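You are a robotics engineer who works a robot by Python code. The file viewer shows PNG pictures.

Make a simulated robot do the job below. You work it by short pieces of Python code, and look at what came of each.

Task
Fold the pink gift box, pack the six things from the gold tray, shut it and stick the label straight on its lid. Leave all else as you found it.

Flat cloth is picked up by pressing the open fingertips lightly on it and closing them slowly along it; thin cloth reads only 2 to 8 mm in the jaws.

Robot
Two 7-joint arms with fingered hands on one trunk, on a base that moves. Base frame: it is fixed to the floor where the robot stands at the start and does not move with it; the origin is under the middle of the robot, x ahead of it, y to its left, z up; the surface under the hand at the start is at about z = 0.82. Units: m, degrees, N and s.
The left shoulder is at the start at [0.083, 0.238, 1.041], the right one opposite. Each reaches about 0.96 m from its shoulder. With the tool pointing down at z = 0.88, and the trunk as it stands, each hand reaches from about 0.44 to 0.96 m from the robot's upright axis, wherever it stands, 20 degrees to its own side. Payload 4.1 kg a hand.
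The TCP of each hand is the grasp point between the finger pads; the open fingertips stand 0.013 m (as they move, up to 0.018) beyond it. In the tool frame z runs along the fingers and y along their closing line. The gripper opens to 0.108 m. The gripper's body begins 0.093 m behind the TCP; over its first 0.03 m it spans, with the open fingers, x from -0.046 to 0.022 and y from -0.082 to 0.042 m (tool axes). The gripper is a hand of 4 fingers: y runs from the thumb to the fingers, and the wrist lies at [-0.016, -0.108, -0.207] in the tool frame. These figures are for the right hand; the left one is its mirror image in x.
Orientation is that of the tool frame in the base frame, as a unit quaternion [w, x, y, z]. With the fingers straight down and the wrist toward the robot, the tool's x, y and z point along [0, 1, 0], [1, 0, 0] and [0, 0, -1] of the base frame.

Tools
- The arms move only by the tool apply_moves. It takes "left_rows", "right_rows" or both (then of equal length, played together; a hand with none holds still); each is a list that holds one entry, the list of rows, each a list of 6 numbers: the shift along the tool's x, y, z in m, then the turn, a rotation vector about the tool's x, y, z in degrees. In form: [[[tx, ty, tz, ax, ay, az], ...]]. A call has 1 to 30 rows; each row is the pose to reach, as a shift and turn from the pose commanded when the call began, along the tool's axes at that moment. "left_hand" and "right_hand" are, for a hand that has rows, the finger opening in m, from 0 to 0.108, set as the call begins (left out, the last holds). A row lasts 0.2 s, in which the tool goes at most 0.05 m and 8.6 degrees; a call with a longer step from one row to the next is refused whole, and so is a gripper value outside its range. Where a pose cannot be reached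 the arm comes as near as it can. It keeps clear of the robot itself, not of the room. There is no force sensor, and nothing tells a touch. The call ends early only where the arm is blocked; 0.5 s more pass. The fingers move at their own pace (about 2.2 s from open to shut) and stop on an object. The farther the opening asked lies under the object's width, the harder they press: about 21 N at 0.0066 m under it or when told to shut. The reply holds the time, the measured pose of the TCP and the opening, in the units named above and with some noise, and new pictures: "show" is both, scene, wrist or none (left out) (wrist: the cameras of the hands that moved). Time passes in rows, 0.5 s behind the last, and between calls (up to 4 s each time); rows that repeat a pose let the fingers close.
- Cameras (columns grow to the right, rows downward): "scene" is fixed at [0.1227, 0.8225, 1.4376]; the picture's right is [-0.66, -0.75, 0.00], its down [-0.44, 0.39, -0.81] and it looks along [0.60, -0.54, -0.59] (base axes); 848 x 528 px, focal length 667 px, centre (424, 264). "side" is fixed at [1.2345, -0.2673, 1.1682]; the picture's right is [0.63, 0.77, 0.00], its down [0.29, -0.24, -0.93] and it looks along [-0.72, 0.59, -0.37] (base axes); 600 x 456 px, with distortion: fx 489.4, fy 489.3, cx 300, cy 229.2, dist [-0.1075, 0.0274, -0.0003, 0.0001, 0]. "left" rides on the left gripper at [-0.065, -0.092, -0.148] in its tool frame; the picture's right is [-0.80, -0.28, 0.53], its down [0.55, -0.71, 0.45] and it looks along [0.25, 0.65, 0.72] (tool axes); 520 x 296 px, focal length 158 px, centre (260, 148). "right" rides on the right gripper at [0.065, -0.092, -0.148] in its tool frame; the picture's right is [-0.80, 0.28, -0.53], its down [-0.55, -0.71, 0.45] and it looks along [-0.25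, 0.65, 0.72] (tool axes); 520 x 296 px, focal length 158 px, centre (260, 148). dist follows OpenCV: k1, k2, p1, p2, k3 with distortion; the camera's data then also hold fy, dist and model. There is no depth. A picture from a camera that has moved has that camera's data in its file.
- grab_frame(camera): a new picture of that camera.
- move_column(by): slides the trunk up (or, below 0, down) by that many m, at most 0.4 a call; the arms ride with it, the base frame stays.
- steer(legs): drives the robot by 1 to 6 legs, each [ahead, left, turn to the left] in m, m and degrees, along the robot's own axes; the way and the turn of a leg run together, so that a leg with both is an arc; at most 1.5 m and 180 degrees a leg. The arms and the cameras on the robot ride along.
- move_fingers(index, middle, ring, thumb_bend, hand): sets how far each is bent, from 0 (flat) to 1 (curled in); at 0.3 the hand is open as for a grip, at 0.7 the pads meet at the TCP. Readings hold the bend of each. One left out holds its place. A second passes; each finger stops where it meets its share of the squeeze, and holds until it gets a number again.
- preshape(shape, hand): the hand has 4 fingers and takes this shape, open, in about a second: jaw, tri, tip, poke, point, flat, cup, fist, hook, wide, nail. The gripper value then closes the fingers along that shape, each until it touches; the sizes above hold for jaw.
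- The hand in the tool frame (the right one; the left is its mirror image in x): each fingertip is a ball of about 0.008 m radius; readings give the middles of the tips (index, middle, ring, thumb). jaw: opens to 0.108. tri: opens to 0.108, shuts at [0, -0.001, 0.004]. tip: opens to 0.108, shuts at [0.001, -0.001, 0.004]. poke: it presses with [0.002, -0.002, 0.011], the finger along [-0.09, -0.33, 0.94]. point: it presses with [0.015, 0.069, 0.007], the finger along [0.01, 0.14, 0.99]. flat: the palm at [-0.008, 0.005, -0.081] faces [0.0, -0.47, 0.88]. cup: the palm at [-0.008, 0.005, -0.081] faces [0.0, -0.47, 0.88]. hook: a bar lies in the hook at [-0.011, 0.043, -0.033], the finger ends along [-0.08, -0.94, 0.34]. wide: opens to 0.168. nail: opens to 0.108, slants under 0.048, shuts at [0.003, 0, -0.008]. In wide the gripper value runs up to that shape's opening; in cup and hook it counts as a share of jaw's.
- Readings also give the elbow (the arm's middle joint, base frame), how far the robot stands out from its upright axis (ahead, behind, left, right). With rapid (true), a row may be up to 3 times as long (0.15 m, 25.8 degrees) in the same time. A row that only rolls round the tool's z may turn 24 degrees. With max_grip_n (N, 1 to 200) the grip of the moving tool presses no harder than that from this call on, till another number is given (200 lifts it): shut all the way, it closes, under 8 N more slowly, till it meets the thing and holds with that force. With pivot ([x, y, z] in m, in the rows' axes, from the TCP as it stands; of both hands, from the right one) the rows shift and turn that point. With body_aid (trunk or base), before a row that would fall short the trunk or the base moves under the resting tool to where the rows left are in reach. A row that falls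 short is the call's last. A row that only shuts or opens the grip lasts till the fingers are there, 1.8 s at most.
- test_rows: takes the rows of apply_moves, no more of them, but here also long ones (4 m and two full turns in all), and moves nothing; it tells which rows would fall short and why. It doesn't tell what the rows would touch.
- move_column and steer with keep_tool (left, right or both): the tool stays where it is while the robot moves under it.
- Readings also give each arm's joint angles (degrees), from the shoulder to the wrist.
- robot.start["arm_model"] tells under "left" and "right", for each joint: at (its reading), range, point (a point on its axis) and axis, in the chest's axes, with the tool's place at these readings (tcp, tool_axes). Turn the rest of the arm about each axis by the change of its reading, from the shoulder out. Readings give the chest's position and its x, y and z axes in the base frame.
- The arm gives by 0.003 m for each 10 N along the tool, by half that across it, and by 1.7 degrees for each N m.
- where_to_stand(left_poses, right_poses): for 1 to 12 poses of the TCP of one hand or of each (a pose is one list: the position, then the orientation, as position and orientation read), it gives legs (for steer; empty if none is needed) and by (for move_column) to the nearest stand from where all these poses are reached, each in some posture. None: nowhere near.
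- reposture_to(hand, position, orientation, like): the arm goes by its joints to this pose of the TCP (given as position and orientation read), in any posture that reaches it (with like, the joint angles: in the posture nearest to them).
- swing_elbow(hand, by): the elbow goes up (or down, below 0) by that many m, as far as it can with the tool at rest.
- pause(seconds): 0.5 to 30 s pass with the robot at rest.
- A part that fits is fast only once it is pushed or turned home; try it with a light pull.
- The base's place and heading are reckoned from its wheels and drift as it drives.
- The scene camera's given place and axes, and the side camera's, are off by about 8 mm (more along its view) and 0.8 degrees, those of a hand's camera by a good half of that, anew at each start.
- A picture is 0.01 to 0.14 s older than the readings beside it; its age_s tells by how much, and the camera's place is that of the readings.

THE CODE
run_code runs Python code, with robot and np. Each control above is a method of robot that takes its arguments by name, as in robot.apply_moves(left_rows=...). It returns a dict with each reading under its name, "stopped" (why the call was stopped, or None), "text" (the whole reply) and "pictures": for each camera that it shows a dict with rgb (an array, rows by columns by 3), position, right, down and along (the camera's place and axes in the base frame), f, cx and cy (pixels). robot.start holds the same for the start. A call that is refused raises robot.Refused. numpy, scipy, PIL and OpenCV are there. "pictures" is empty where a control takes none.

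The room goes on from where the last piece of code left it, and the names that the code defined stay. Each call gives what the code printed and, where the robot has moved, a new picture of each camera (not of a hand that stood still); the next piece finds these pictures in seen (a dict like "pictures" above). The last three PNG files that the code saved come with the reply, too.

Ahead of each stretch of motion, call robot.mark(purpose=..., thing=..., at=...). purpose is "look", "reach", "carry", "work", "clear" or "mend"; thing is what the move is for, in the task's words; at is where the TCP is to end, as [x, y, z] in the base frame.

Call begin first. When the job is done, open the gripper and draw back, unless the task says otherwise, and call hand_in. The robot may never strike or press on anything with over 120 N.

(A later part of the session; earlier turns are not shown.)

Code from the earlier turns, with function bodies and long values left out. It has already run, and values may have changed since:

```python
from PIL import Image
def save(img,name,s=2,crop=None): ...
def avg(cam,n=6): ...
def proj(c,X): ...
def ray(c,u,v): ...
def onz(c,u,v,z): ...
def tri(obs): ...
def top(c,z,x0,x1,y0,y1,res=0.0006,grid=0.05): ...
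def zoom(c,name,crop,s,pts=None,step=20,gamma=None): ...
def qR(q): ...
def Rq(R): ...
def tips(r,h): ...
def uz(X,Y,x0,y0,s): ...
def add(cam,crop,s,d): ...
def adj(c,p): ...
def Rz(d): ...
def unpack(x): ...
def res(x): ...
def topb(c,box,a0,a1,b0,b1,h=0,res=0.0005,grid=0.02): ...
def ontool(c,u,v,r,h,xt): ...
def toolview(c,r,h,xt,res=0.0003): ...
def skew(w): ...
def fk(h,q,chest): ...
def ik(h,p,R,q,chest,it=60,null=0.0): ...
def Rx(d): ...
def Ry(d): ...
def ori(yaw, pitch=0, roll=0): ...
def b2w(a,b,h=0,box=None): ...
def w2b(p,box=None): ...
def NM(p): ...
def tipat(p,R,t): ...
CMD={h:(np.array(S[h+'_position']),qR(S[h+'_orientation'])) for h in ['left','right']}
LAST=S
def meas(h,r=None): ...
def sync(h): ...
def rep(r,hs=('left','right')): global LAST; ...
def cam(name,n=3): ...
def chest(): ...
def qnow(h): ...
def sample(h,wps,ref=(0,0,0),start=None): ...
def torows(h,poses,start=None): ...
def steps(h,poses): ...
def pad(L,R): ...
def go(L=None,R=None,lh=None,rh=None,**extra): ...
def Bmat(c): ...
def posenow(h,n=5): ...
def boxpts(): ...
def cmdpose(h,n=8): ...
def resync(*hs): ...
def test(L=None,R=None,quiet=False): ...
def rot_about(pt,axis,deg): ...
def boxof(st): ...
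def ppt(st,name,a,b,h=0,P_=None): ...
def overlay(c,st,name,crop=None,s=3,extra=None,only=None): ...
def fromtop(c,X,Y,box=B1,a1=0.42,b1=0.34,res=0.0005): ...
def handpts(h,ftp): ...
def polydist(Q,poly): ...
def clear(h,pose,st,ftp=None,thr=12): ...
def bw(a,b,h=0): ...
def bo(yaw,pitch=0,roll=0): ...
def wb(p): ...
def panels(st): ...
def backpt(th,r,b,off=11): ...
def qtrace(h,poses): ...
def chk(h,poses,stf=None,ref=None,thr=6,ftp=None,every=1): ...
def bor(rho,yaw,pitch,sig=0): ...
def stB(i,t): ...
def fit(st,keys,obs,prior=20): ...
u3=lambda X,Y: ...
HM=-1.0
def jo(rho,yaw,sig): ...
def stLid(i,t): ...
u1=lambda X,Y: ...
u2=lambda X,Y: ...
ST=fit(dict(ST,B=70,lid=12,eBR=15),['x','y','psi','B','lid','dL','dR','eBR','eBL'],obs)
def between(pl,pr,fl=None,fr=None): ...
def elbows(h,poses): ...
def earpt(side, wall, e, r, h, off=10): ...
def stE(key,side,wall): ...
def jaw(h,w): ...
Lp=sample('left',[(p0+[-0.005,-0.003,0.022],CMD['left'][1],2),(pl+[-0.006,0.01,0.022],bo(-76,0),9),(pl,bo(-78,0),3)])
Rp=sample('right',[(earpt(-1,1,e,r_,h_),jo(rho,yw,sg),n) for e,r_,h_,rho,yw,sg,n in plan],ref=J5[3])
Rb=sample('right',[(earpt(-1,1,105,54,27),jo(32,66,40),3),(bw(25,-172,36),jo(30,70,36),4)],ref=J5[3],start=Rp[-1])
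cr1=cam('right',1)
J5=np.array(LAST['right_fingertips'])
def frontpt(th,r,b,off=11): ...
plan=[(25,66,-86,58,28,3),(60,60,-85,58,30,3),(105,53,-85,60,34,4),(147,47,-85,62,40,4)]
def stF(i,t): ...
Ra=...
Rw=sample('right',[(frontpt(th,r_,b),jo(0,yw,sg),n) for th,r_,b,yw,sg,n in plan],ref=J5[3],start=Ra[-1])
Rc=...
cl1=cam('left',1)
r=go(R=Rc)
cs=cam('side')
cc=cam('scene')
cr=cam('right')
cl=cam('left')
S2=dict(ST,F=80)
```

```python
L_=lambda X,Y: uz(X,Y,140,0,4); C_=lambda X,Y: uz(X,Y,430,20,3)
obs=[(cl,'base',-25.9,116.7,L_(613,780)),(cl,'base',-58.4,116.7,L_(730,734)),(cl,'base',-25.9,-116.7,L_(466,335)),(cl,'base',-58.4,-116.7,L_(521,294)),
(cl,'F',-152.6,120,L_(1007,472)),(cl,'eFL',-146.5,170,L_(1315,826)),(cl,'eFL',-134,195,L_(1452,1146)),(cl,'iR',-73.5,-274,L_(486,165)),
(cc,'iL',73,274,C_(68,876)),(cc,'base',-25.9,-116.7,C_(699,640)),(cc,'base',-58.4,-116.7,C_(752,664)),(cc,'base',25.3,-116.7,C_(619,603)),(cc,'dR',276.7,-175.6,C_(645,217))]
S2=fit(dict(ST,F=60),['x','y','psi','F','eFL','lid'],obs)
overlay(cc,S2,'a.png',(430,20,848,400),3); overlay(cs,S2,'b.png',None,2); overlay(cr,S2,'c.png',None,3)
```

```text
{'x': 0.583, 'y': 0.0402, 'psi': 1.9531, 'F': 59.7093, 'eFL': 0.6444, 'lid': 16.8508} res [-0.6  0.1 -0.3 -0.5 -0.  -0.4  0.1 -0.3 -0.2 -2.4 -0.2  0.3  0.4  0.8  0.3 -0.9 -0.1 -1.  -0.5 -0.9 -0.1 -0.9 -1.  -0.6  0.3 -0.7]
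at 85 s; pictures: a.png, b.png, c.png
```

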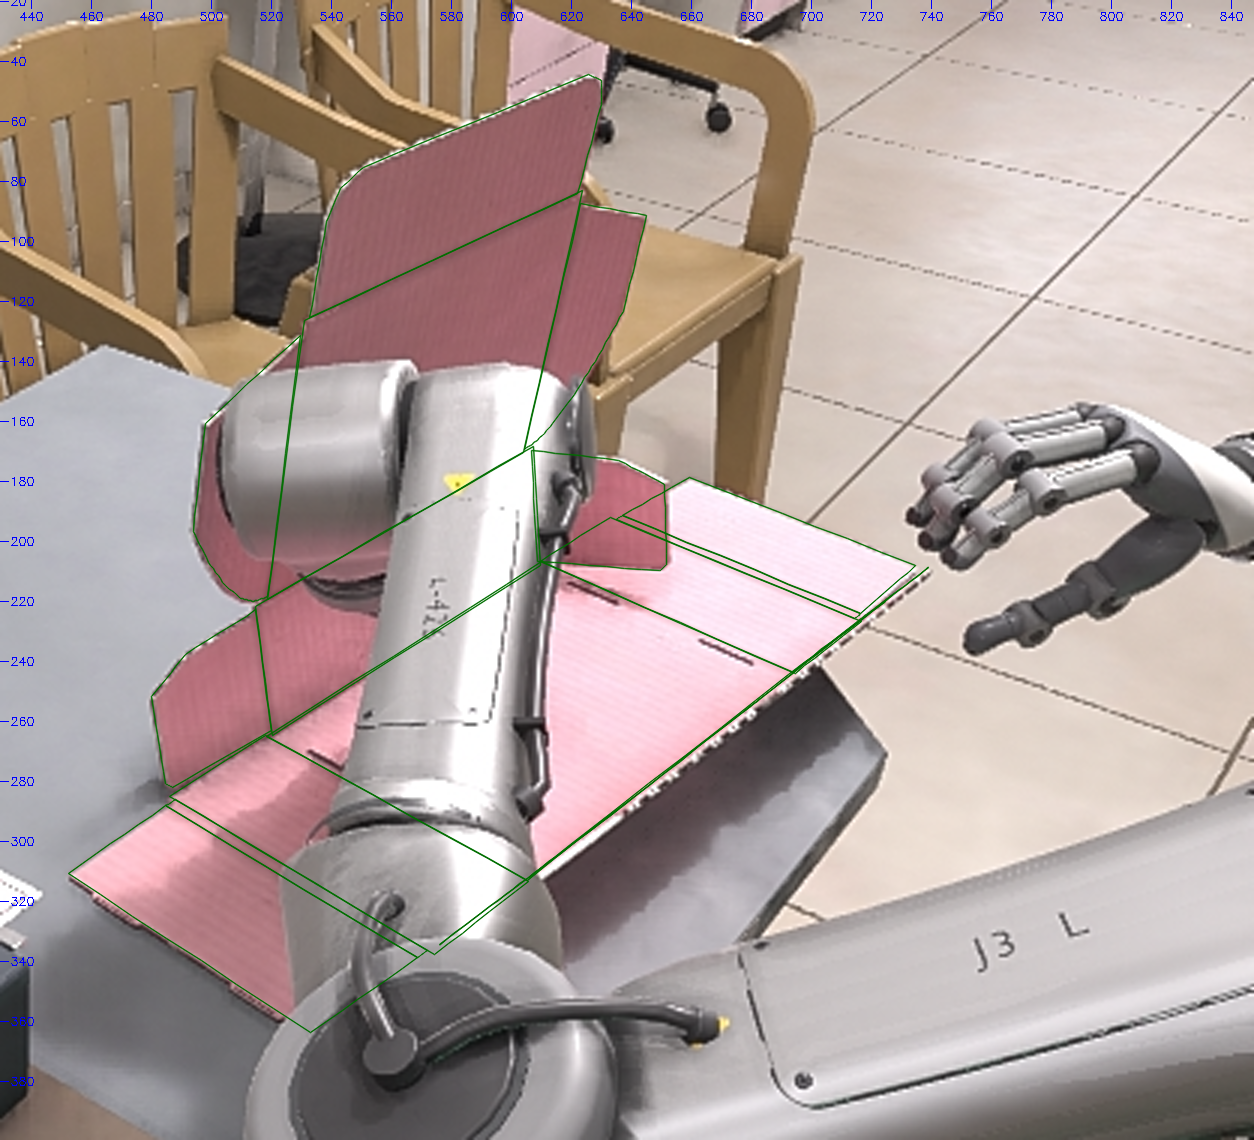

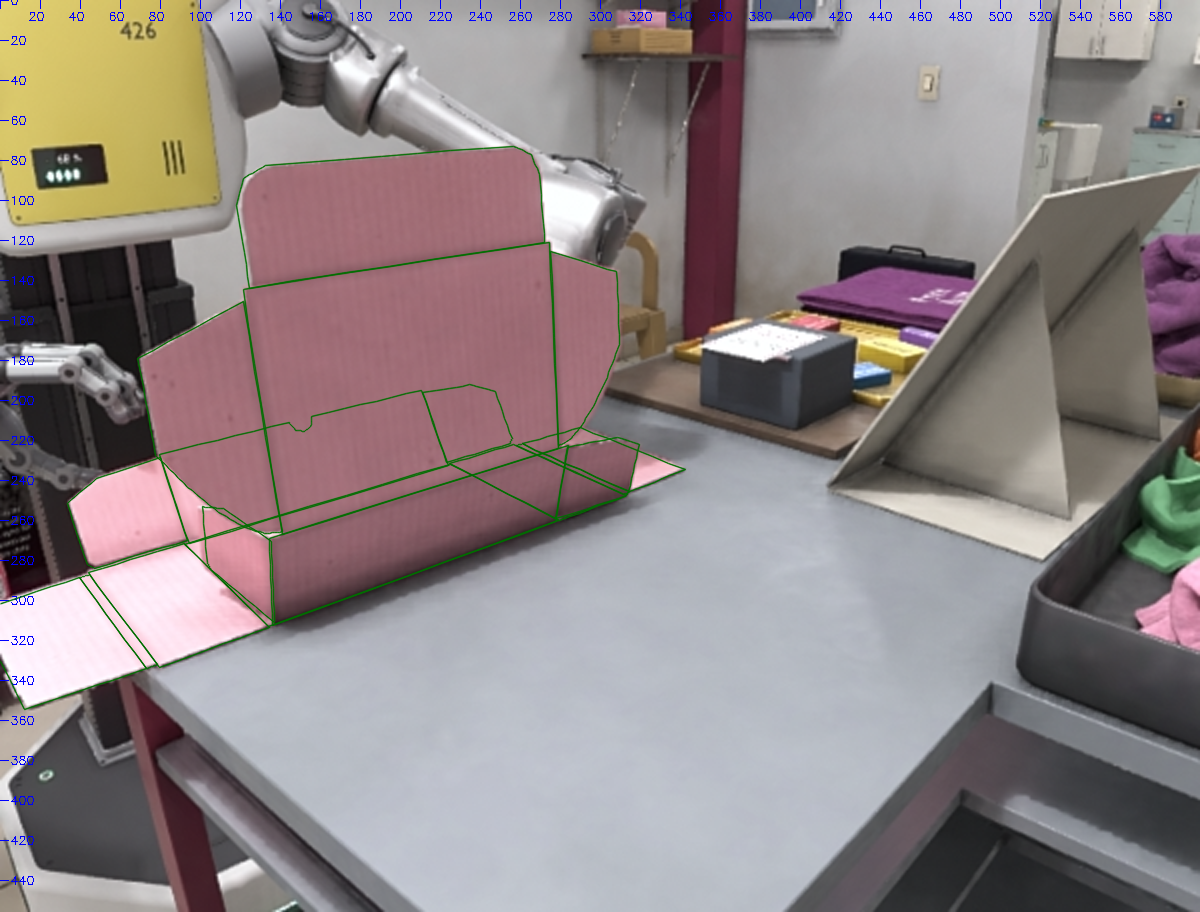

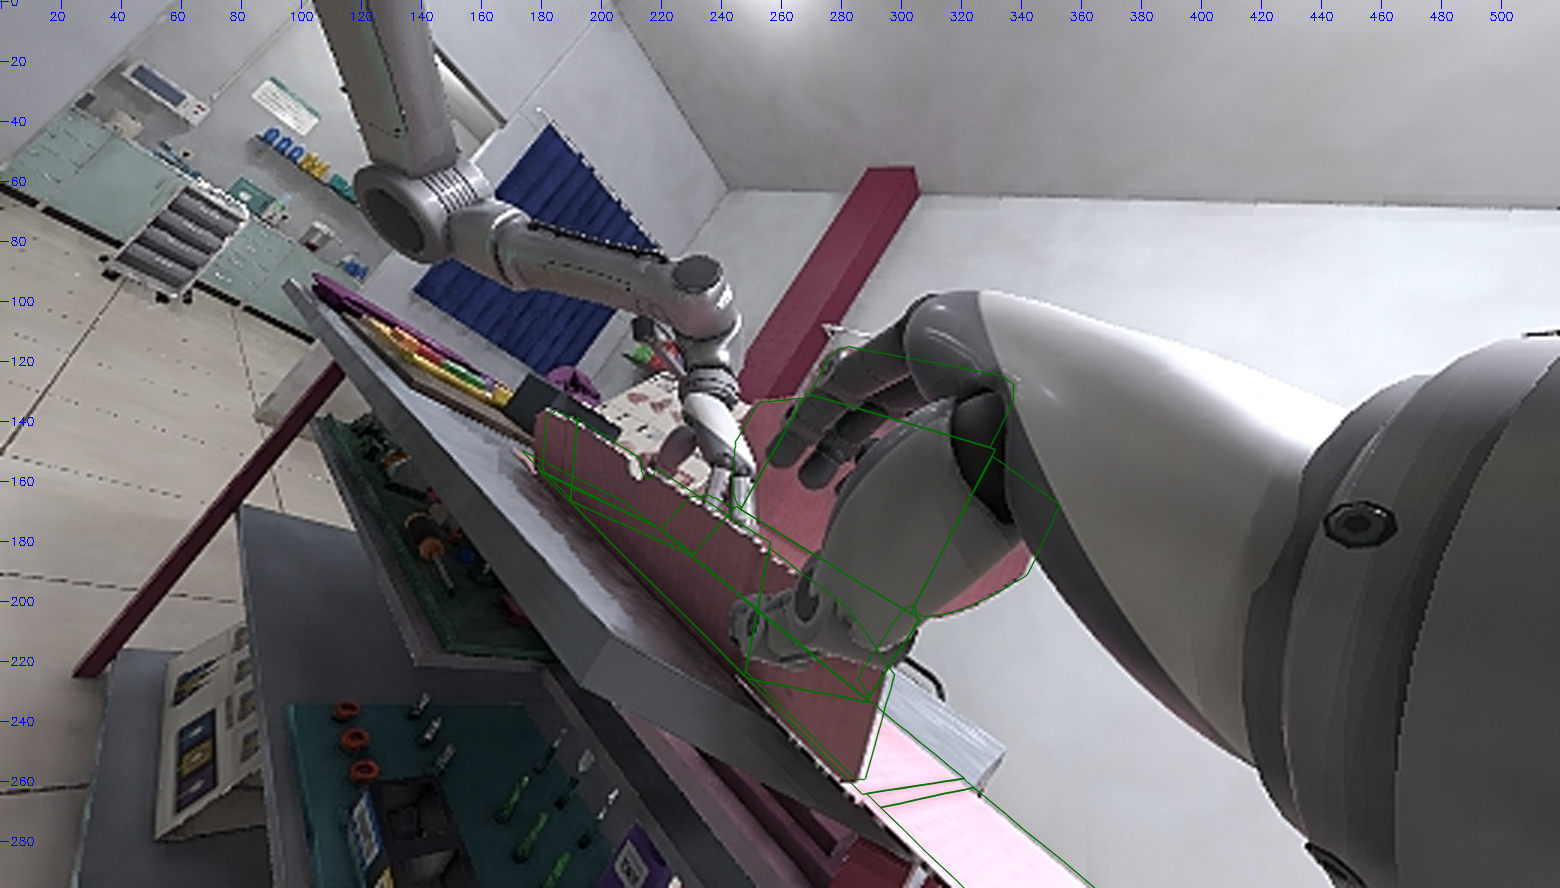

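```python
ST=S2
print(np.round([wb(p) for p in tips(LAST,'left')],1)); print(np.round([wb(p) for p in tips(LAST,'right')],1))
for k in [(-79,-123),(79,-123),(-79,123),(79,123),(-74,-274),(74,-274),(-74,274),(74,274),(-80,-196),(80,-196)]: print(k,np.round(NM(bw(*k))))
print(LAST['text'])
overlay(cl,ST,'a.png',None,3); zoom(cc,'b.png',(0,0,848,528),2);
```

```text
[[  0.4  27.4   8. ]
 [ 19.7  28.4   7. ]
 [ 36.8  30.5  12.8]
 [  3.  150.    6.8]]
[[-141.5 -122.6   98.4]
 [-126.1 -131.    99.4]
 [-112.8 -143.8  101.5]
 [-152.6 -161.3   38.7]]
(-79, -123) [63. 98.]
(79, -123) [220.  78.]
(-79, 123) [ 95. 342.]
(79, 123) [251. 322.]
(-74, -274) [ 49. -52.]
(74, -274) [195. -71.]
(-74, 274) [119. 491.]
(74, 274) [266. 472.]
(-80, -196) [53. 26.]
(80, -196) [211.   5.]
clock: 85.5
left_position: [0.5823, 0.1287, 0.8337]
left_orientation: [0.01, 0.997, 0.075, 0.005]
left_grip_width: 0.1039
left_shape: jaw
left_bend: [0.3, 0.31, 0.3, 0.33]
left_fingertips: [[-0.009, 0.0604, 0.0035], [0.0103, 0.0616, 0.0047], [0.0276, 0.0616, -0.001], [0.0078, -0.0611, 0.0023]]
left_joint angles: [40.1, 45.9, -42.4, 110.2, 78.0, -67.4, -25.9]
left_elbow: [0.3256, 0.4681, 1.0031]
right_position: [0.4417, -0.11, 0.8943]
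right_orientation: [0.121, 0.222, 0.846, 0.47]
right_grip_width: 0.0562
right_shape: jaw
right_bend: [0.5, 0.49, 0.5, 0.49]
right_fingertips: [[0.0077, 0.0349, 0.0041], [-0.0098, 0.0363, 0.0042], [-0.0278, 0.036, -0.0004], [-0.0031, -0.0363, 0.0027]]
right_joint angles: [-12.3, 28.6, -6.8, 135.4, 96.0, -40.6, -56.1]
right_elbow: [0.0179, -0.4167, 0.8513]
right joints allow a turn about the tool's z of: [80.0, -150.0]
trunk travel left (down, up): [-0.693, 0.247]
robot x, y, heading: [-0.0004, 0.0025, -0.1]
stands out: [0.637, 0.289, 0.55, 0.494]
chest position: [0.0017, -0.0005, 1.1857]
chest axes: [[1.0, 0.0001, -0.0018], [-0.0001, 1.0, 0.0], [0.0018, 0.0, 1.0]]
at 85 s; pictures: a.png, b.png
```

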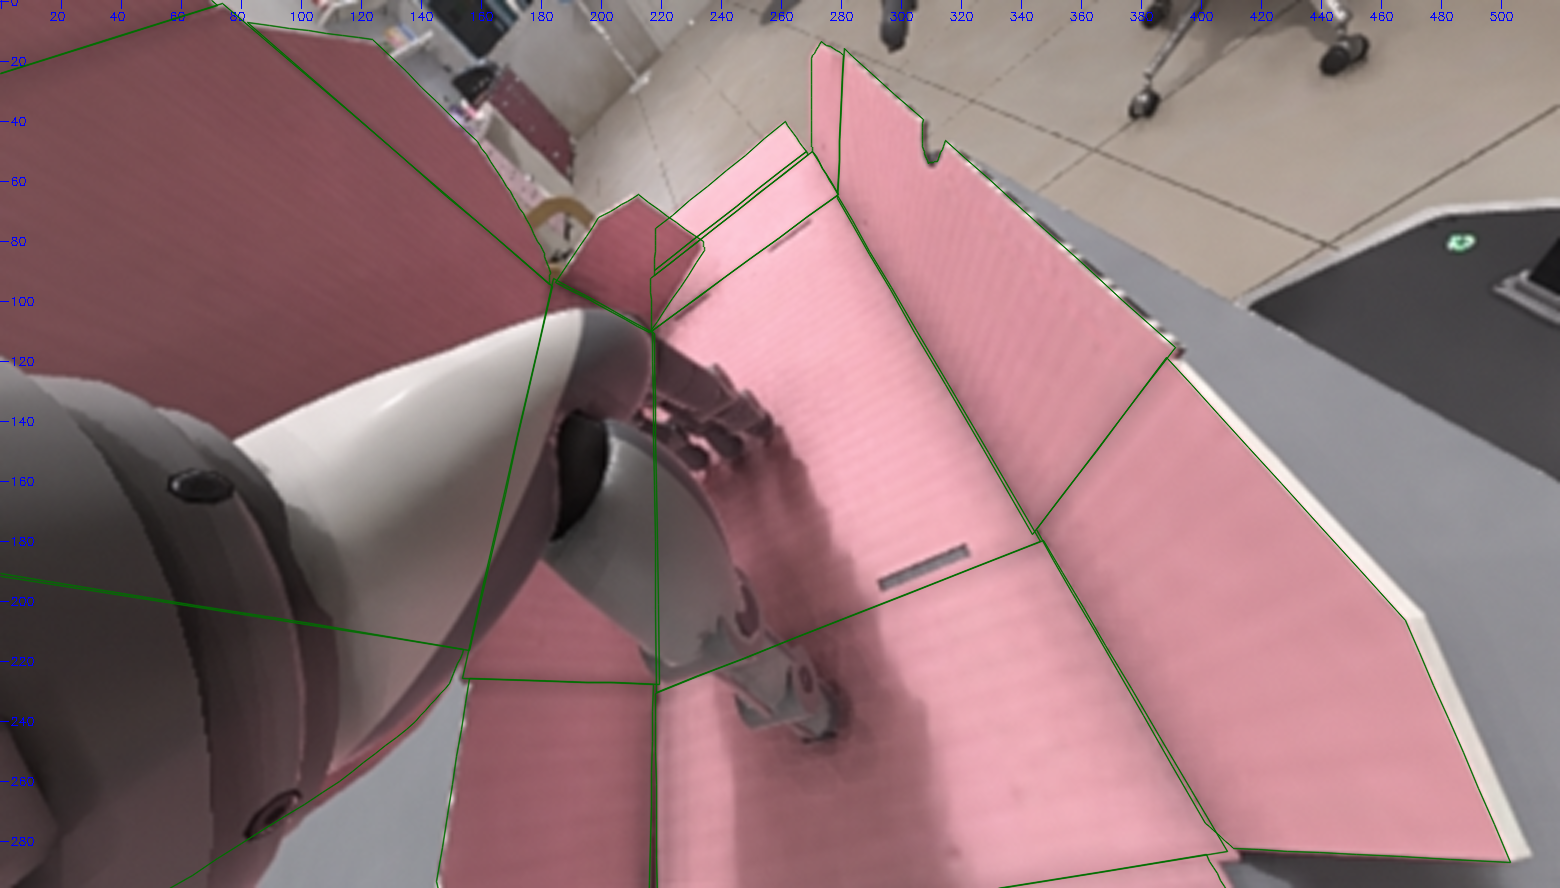

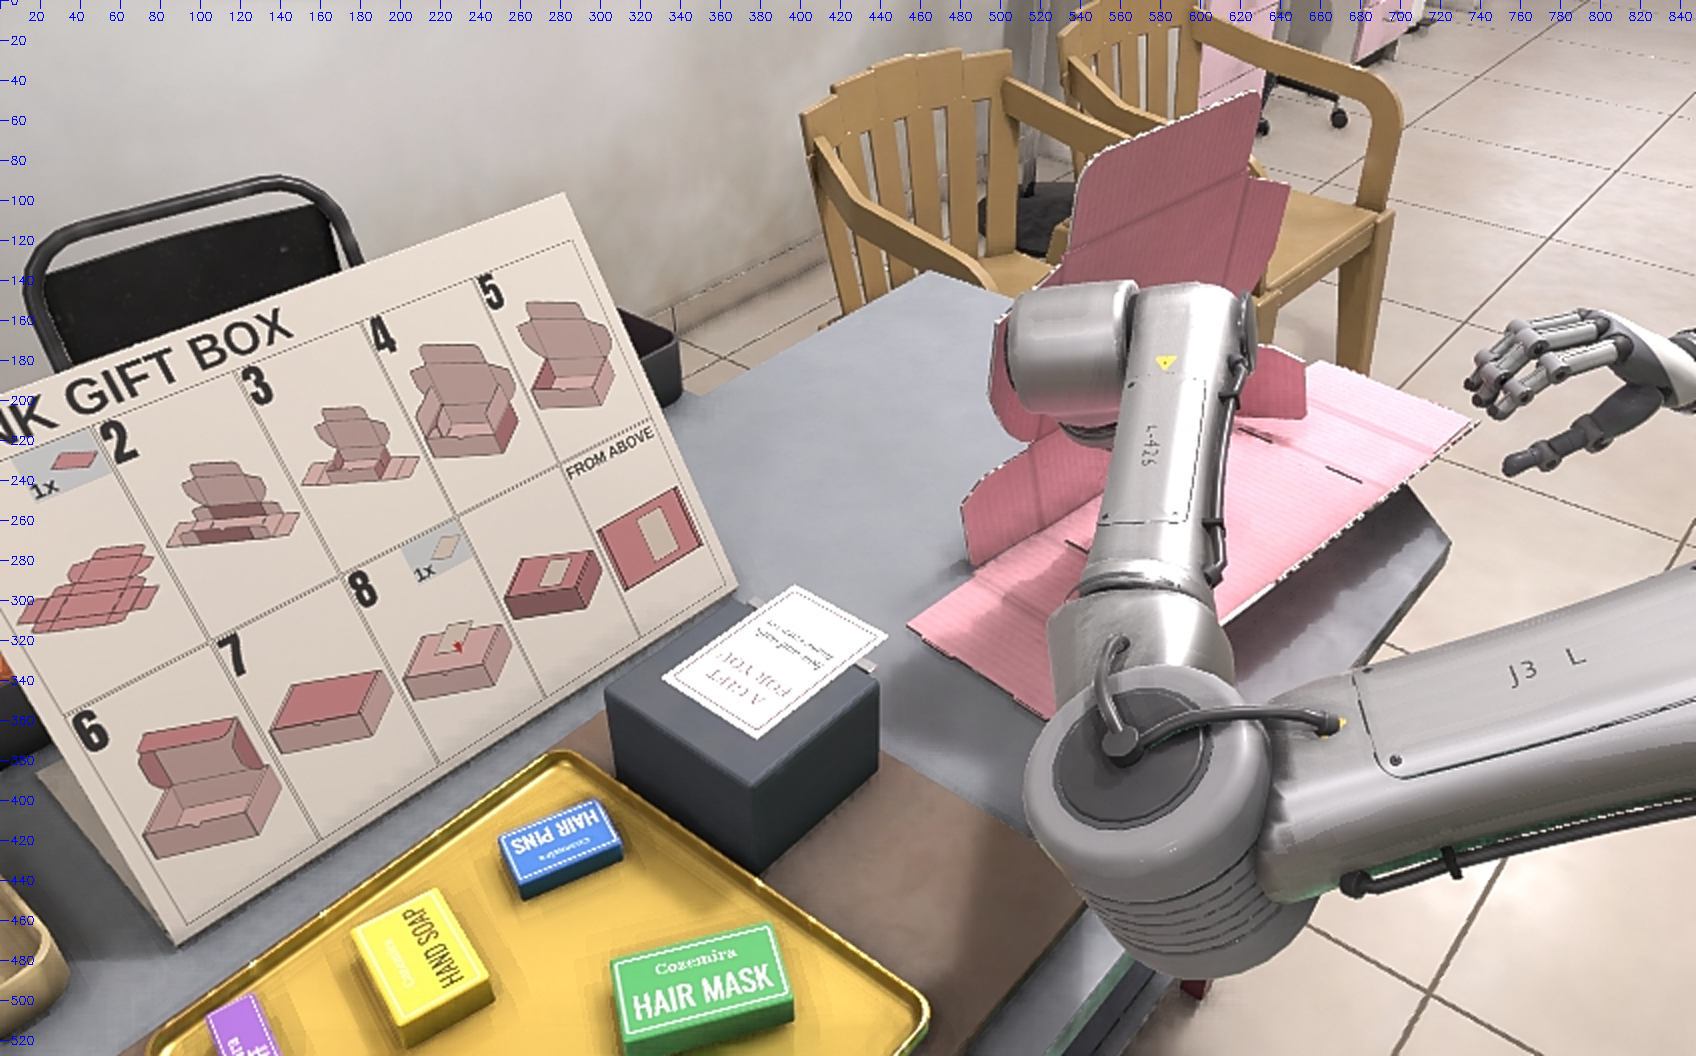

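```python
th5=J5[3]
wps=[(bw(-140,-100,48),jo(0,62,30),2),
     (frontpt(62,63,-45,off=14),jo(0,58,28),2),
     (frontpt(90,62,-42),jo(0,56,28),2),
     (frontpt(115,61,-42),jo(0,56,32),2),
     (frontpt(135,60,-42),jo(0,56,37),2),
     (frontpt(153,58,-42),jo(0,56,42),3)]
P1=sample('right',wps,ref=th5)
def stF2(i,t):
    s=stF(i,t); s['F']=max(s['F'],60); return s
chk('right',P1,stF2,ref=th5,ftp=J5,thr=8)
print([between(CMD['left'],p,None,J5) for p in P1])
print(clear('left',meas('left'),dict(ST,F=153),thr=10))
print(np.round(elbows('right',P1),2))
test(R=P1)
```

```text
0 [-147 -130   45]  | q [ -9  27 -11 135  91 -40 -54] 
1 [-140 -100   48]  | q [ -7  24 -15 134  88 -39 -53] 
2 [-131  -66   48]  | q [ -6  20 -20 133  79 -36 -49] 
3 [-121  -45   48] thumb/F 2 | q [ -5  16 -22 132  74 -35 -48] 
4 [-106  -43   55] thumb/F 2 | q [ -4  14 -22 131  71 -35 -46] 
5 [-90 -42  61] thumb/F 1 | q [ -2  13 -21 130  68 -36 -44] 
6 [-76 -42  60] thumb/F 2 | q [  1  12 -21 128  65 -38 -41] 
7 [-63 -42  59] thumb/F 2 | q [  3  12 -21 127  63 -39 -38] 
8 [-52 -42  55] thumb/F 2 | q [  5  11 -21 125  60 -42 -36] 
9 [-44 -42  49] thumb/F 2 | q [  6  11 -21 124  57 -43 -34] 
10 [-39 -42  44] thumb/F 1 | q [  7  10 -21 123  56 -45 -33] 
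11 [-34 -42  40] thumb/F 1 | q [  8  10 -21 122  55 -46 -32] 
12 [-32 -42  35] thumb/F 1 | q [  9  10 -21 121  53 -47 -31] 
[171, 145, 116, 95, 84, 75, 64, 55, 45, 38, 33, 30, 29]
index/table 3, middle/table 2, ring/table 8, thumb/table 2, index/base -1, middle/base -2, ring/base 4, index/F 2, thumb/eFL 8, thumb/oL -2
[[   0.04   -0.41    0.84 -455.52  134.84]
 [   0.05   -0.39    0.83 -436.    133.78]
 [   0.06   -0.36    0.82 -426.17  133.27]
 [   0.06   -0.33    0.81 -418.92  131.95]
 [   0.07   -0.32    0.81 -405.64  131.05]
 [   0.09   -0.32    0.81 -391.    129.87]
 [   0.1    -0.31    0.81 -374.11  128.33]
 [   0.12   -0.31    0.81 -358.92  126.82]
 [   0.13   -0.3     0.81 -345.24  125.3 ]
 [   0.14   -0.3     0.81 -334.37  123.92]
 [   0.15   -0.3     0.81 -327.29  122.82]
 [   0.15   -0.29    0.82 -321.19  121.88]
 [   0.16   -0.29    0.82 -316.95  121.25]]
right 13 [0.034 2.5  ]
every row is in reach
at 85 s; pictures: scene, side
```

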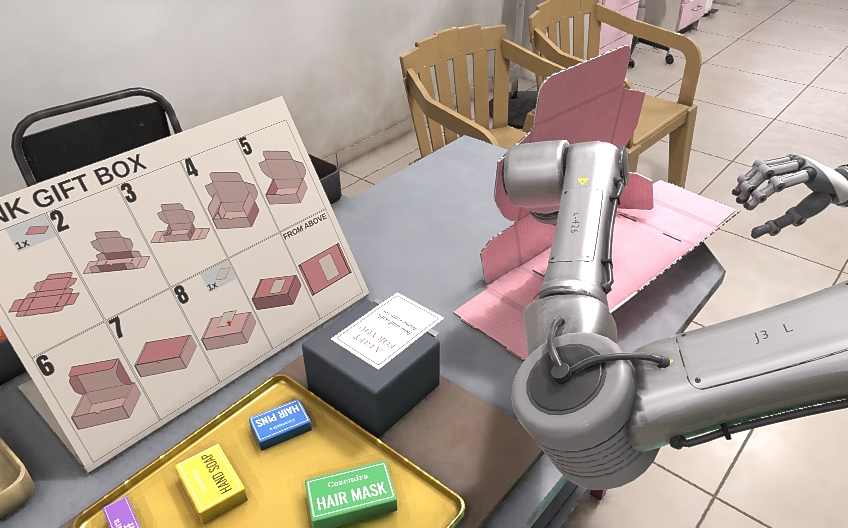

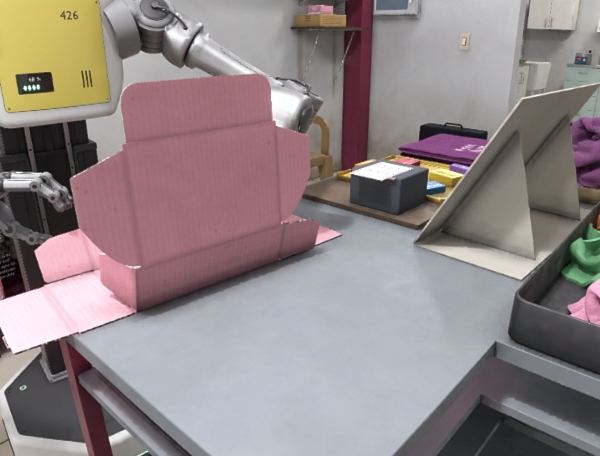

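```python
robot.mark(purpose='mend',thing='front wall of the pink gift box (sprang back too far)',at=[float(v) for v in P1[-1][0]])
pl,Rl=CMD['left']
Lp=[(pl-np.array([0,0,0.0025*min(1,(i+1)/3)]),Rl) for i in range(len(P1))]
r=go(Lp,P1)
cs,cc,cr,cl=[cam(n) for n in ('side','scene','right','left')]
S2=dict(ST,F=151)
overlay(cc,S2,'a.png',(430,20,848,400),3); overlay(cl,S2,'b.png',None,3)
print(np.round([wb(p) for p in tips(LAST,'right')],1))
```

```text
t 88.6 stopped None chest [0.0008, -0.0003, 1.1868]
  left p [0.5842 0.1287 0.8332] err mm [ 0.1 -0.7  5.7] deg [-1.1 -0.7  0.3] w 0.1072 jaw [0.3, 0.29, 0.3, 0.3] q [40.1, 45.6, -42.4, 109.8, 77.6, -67.1, -25.9] elb [0.3271, 0.4679, 1.0014]
  right p [0.5588 0.0169 0.892 ] err mm [-2.6 -0.3  5.2] deg [-0.3  0.5 -0.2] w 0.0527 jaw [0.5, 0.49, 0.5, 0.53] q [8.9, 12.0, -22.6, 122.7, 51.3, -45.9, -27.0] elb [0.1636, -0.3034, 0.8191]
[[-16.3   3.8  91.6]
 [ -1.3  -5.2  92.5]
 [ 11.6 -18.3  95.3]
 [-34.4 -38.4  45.5]]
at 89 s; pictures: scene, right, left, side, a.png, b.png
```

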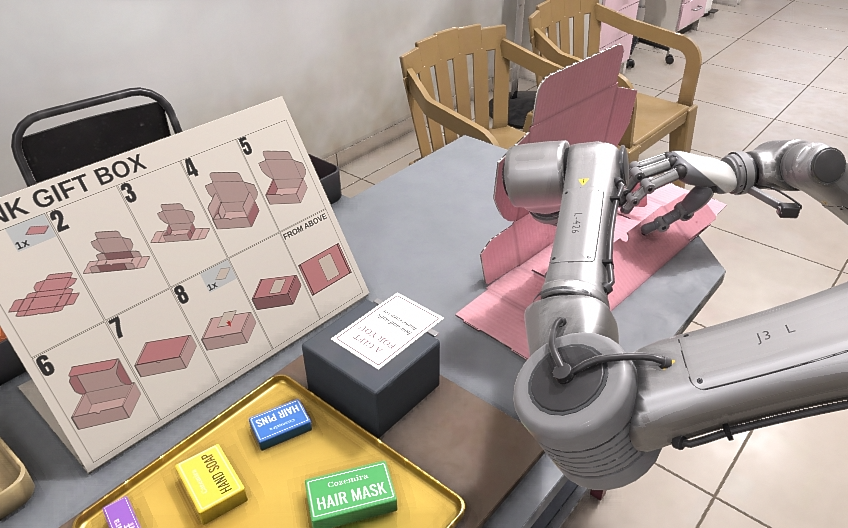

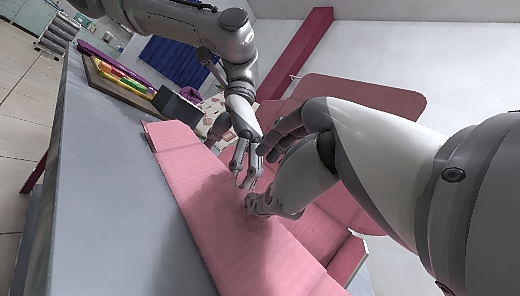

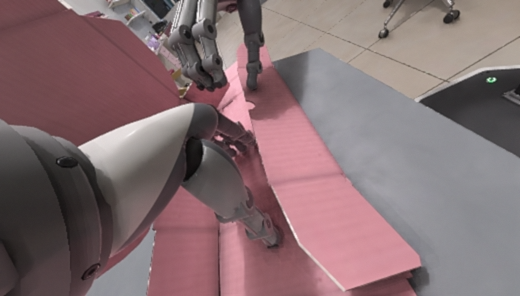

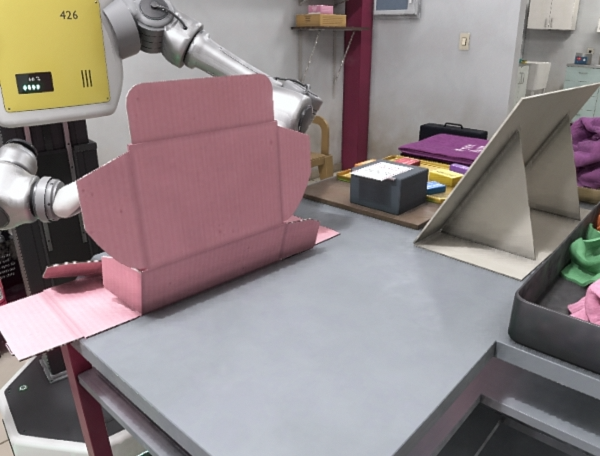

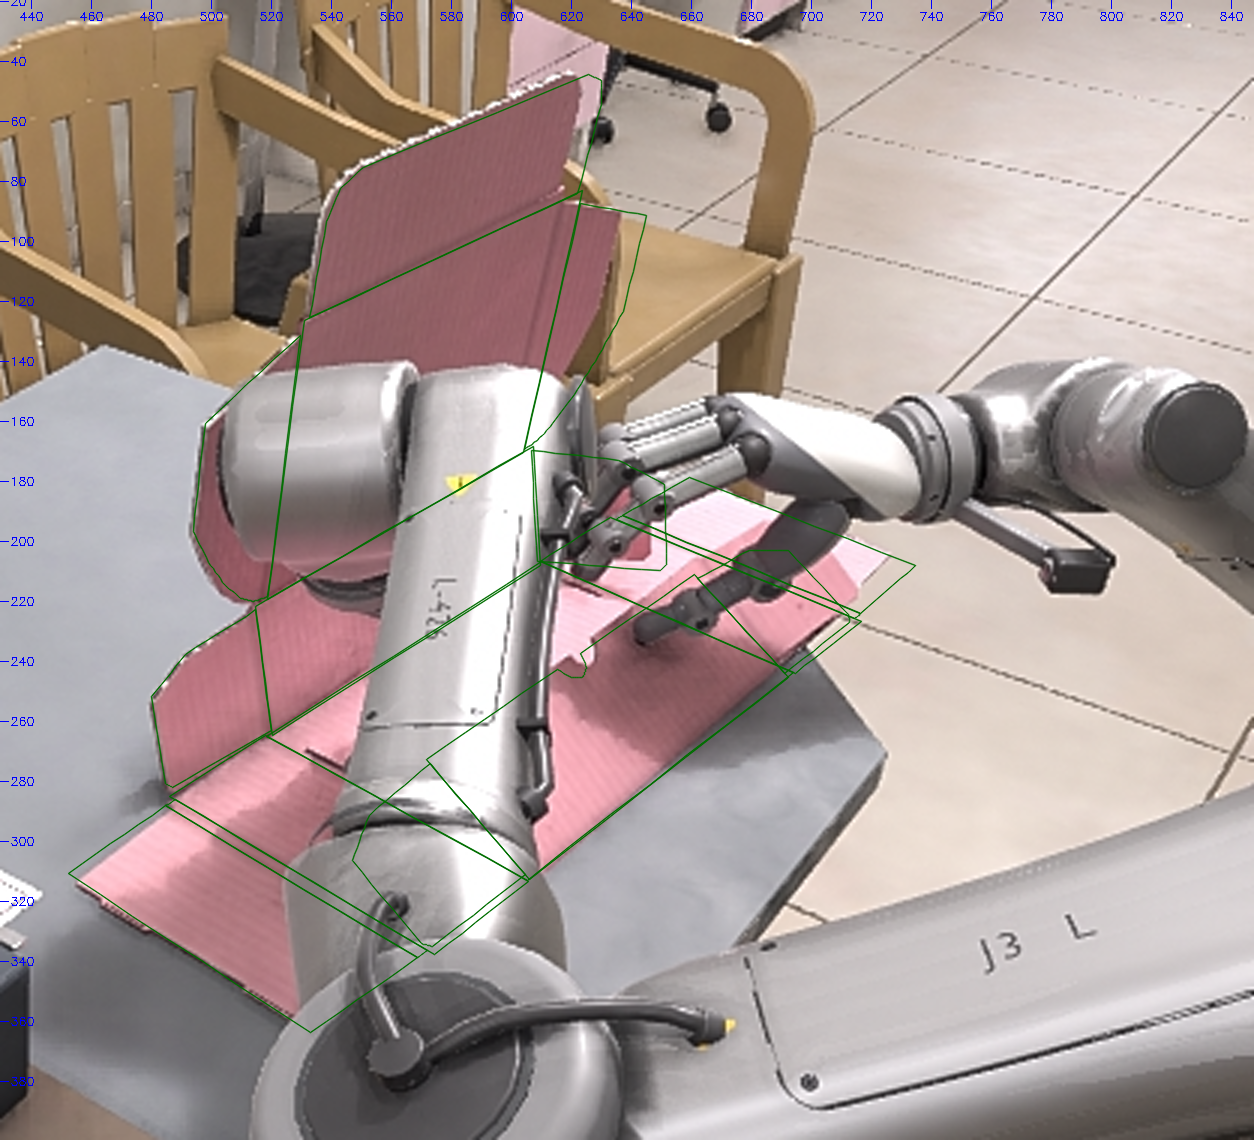

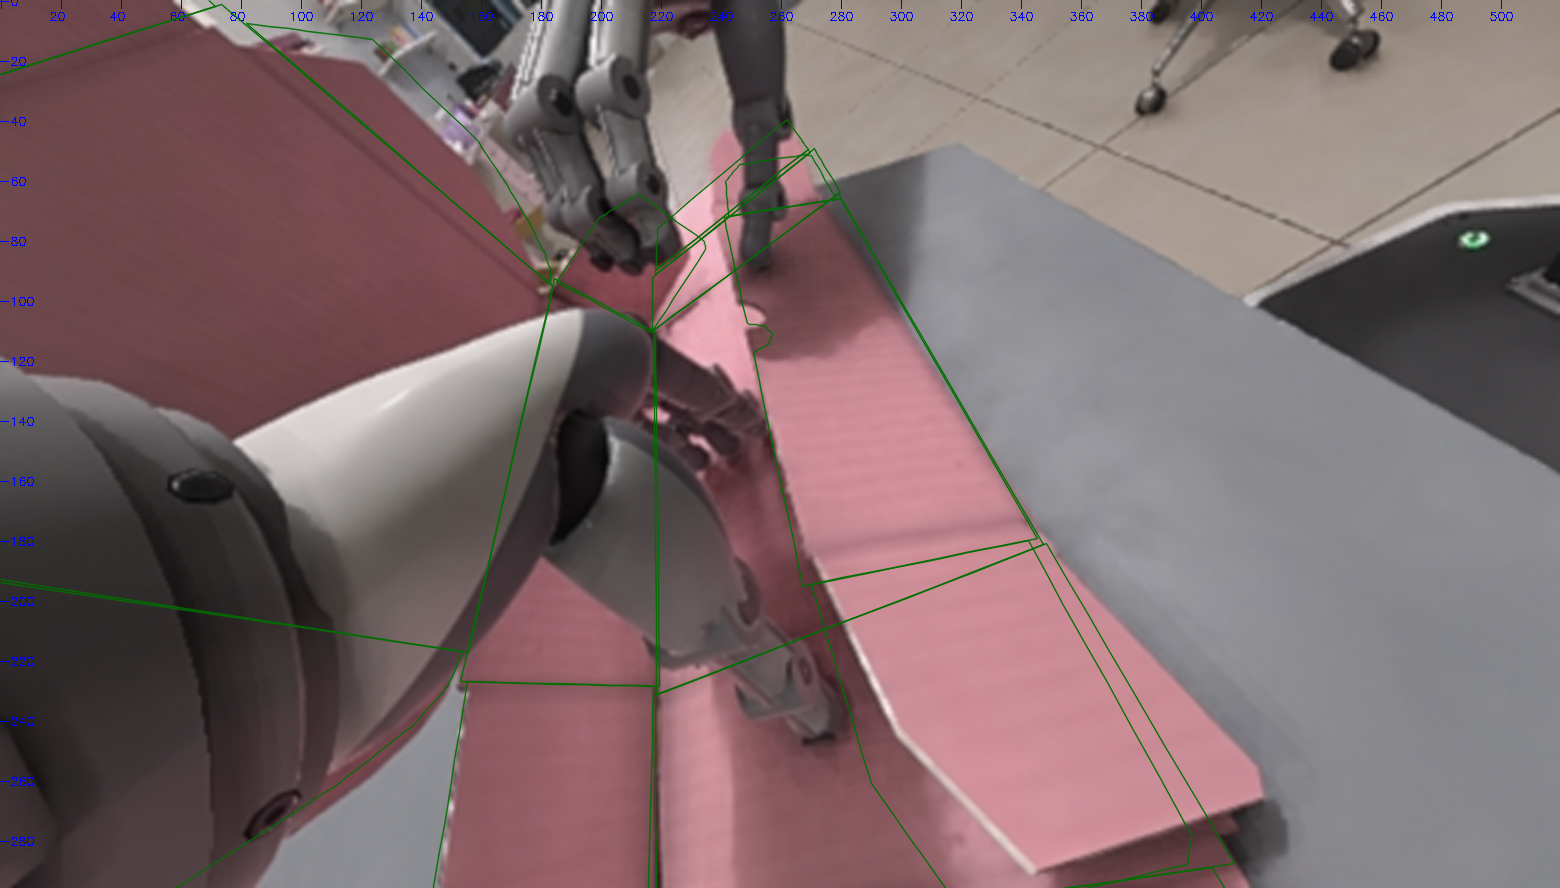

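```python
zoom(cl,'a.png',(200,20,460,296),5); zoom(cs,'b.png',(0,200,200,380),6); zoom(cc,'c.png',(580,150,760,300),7);
```

```text
at 89 s; pictures: a.png, b.png, c.png
```

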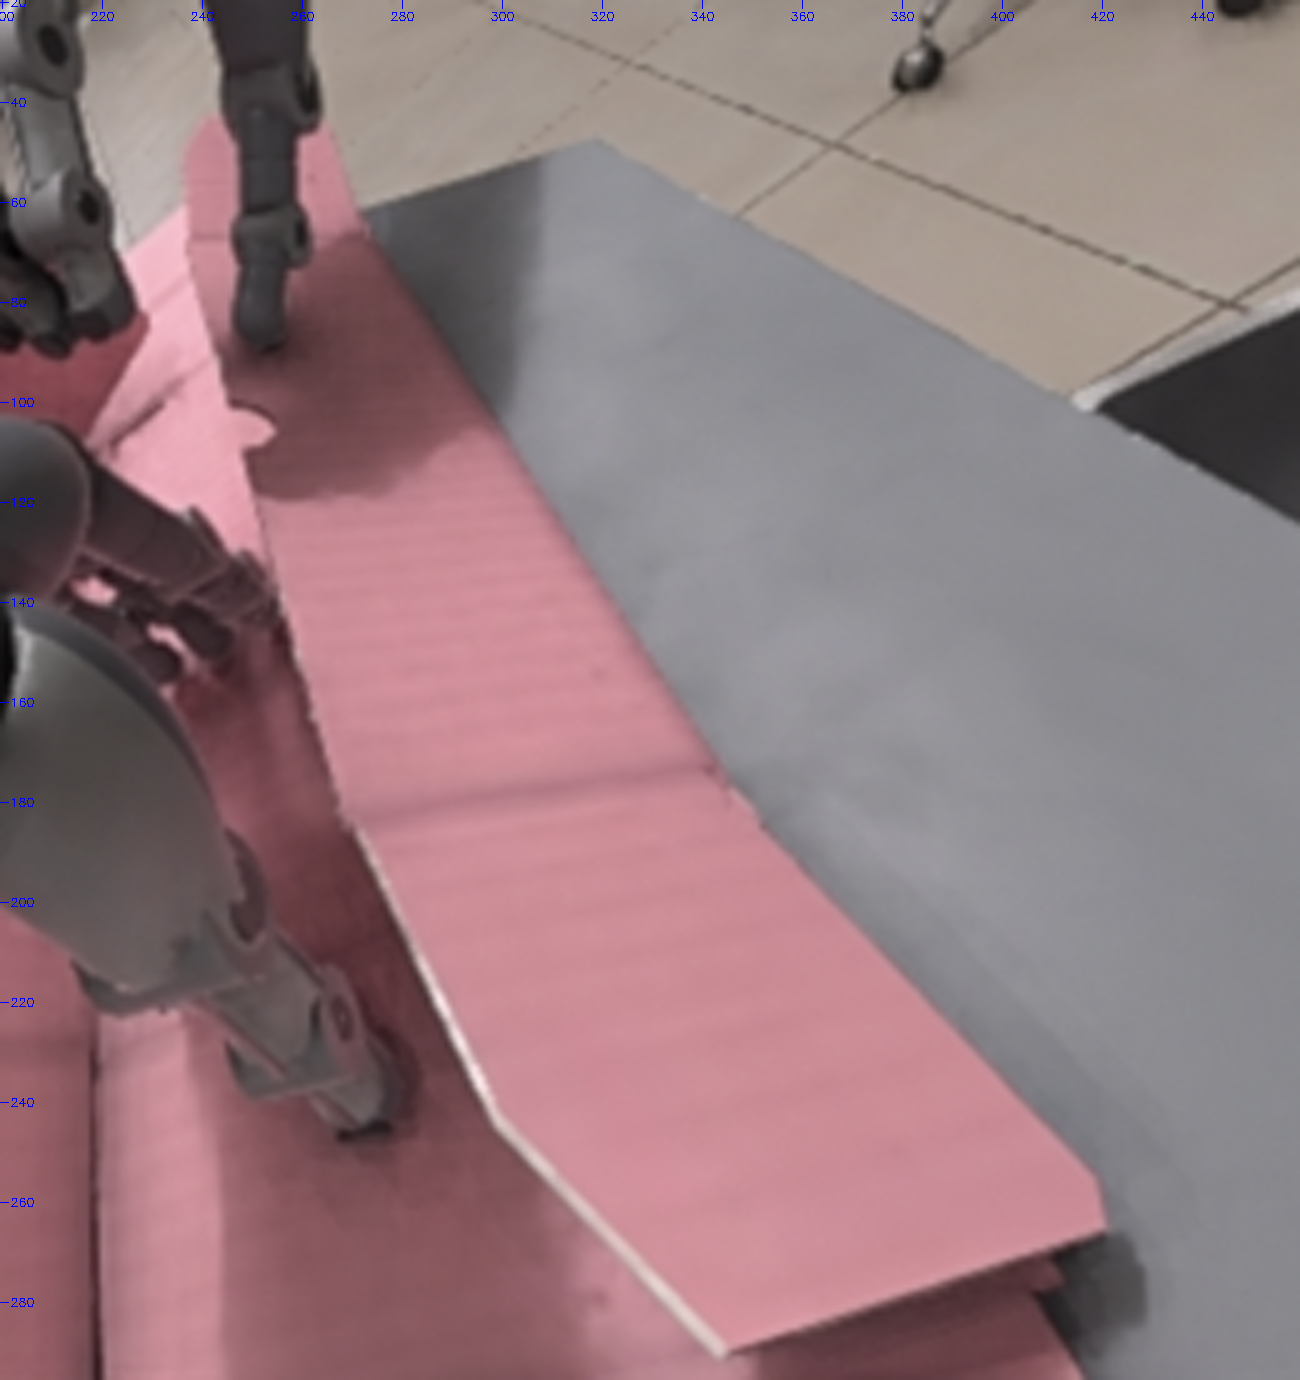

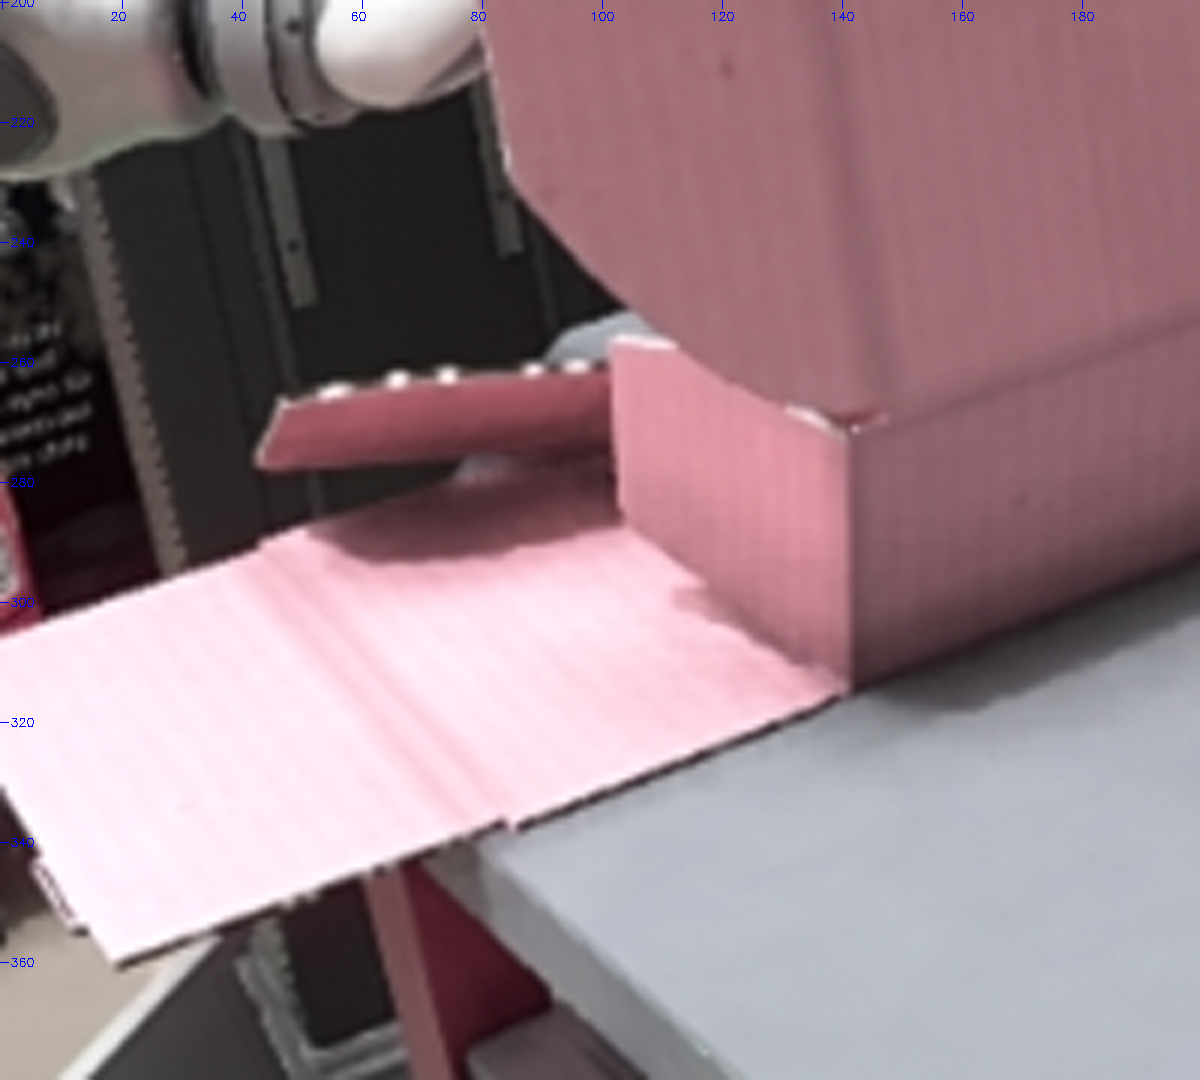

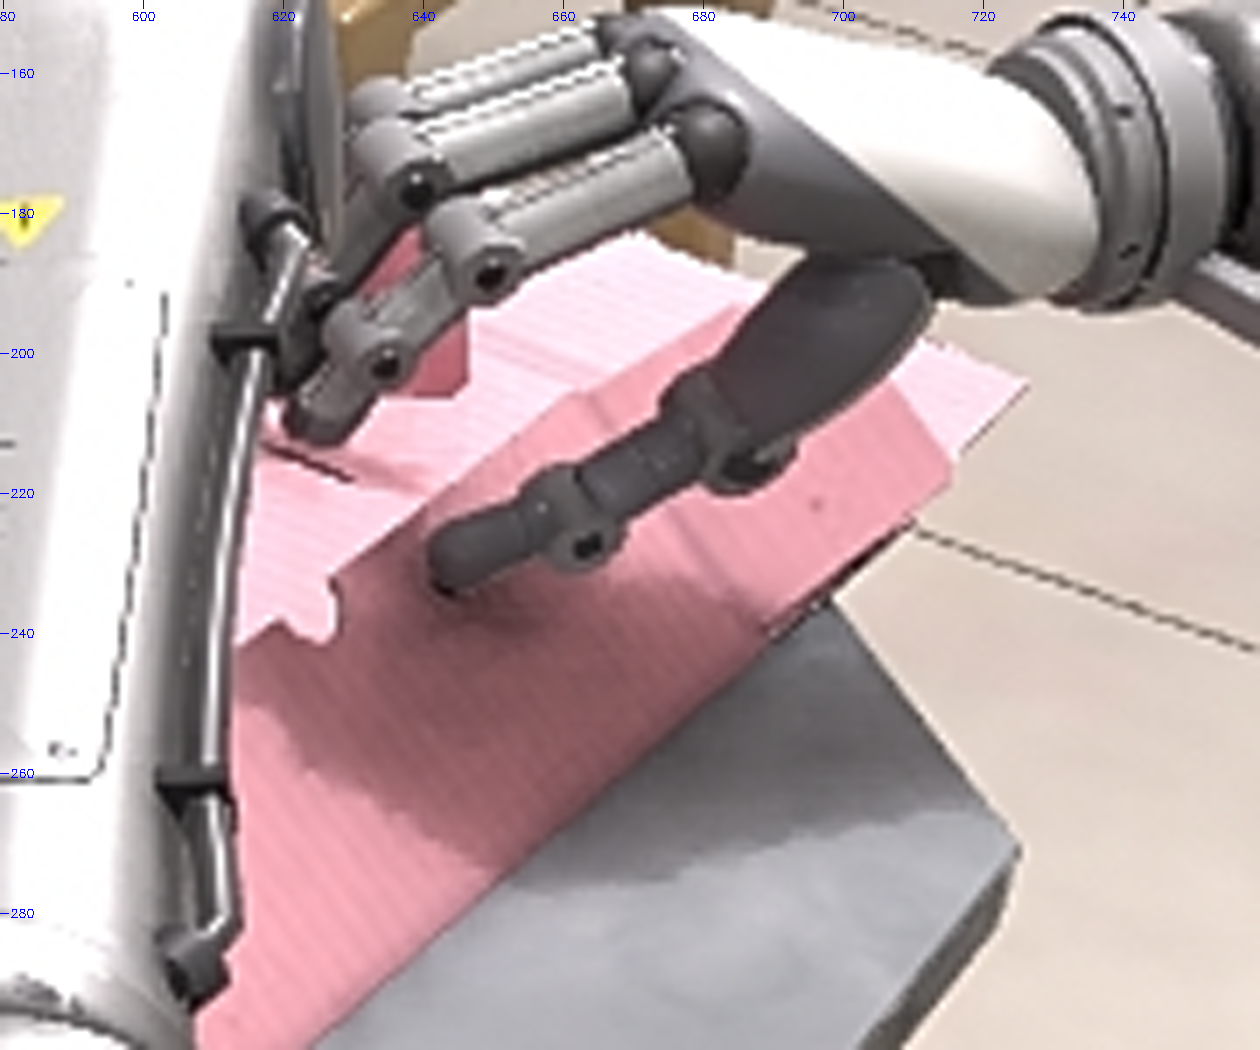

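```python
L_=lambda X,Y: uz(X,Y,200,20,5); S_=lambda X,Y: uz(X,Y,0,200,6); C_=lambda X,Y: uz(X,Y,580,150,7)
obs=[(cs,'iR',73,-274,S_(113,962)),(cs,'oR',80,-196,S_(510,826)),(cs,'B',152,-120,S_(852,428),-3),(cc,'iR',-73,-274,C_(1030,382)),(cc,'iL',73,274,uz(77,883,430,20,3)),
(cc,'F',-152.6,-10.5,C_(328,580),-3),(cc,'F',-152.6,10.5,C_(278,620),-3),(cc,'F',-152.6,-120,C_(575,392),-3),(cl,'F',-152.6,120,L_(345,828),-3),(cl,'F',-152.6,10.5,L_(245,455),-3),(cl,'F',-152.6,-10.5,L_(230,402),-3),
(cl,'eFL',-146.5,170,L_(502,1122),-3),(cl,'eFL',-134,195,L_(728,1350),-3),(cl,'eFL',-86,195,L_(1105,1230),-3),(cs,'eFR',-134,-195,S_(255,462)),(cs,'eFR',-146.5,-170,S_(283,405))]
S2=fit(dict(ST,F=145,eFL=-10,eFR=-10),['x','y','psi','F','eFL','eFR'],obs)
overlay(cl,S2,'a.png',None,3); overlay(cs,S2,'b.png',(0,60,360,380),4);
print(np.round([w2b(p,boxof(S2)) for p in tips(LAST,'left')],1))
```

```text
{'x': 0.5859, 'y': 0.037, 'psi': 4.7237, 'F': 144.0004, 'eFL': -11.4693, 'eFR': -10.7535} res [-2.9  0.9 -1.3  0.1 -2.3  1.2  1.  -1.   2.3  0.2  1.1 -0.9  1.  -1.   0.7 -1.2  0.8 -2.2 -0.5 -2.1  0.  -0.3  0.2 -0.9 -1.2  0.2 -0.1 -0.6  3.
 -3.7 18.9  1. ]
[[  1.4  30.6   7.5]
 [ 21.8  29.3   7.3]
 [ 37.9  32.2  12.3]
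 [  9.2 153.    6.3]]
at 89 s; pictures: a.png, b.png
```

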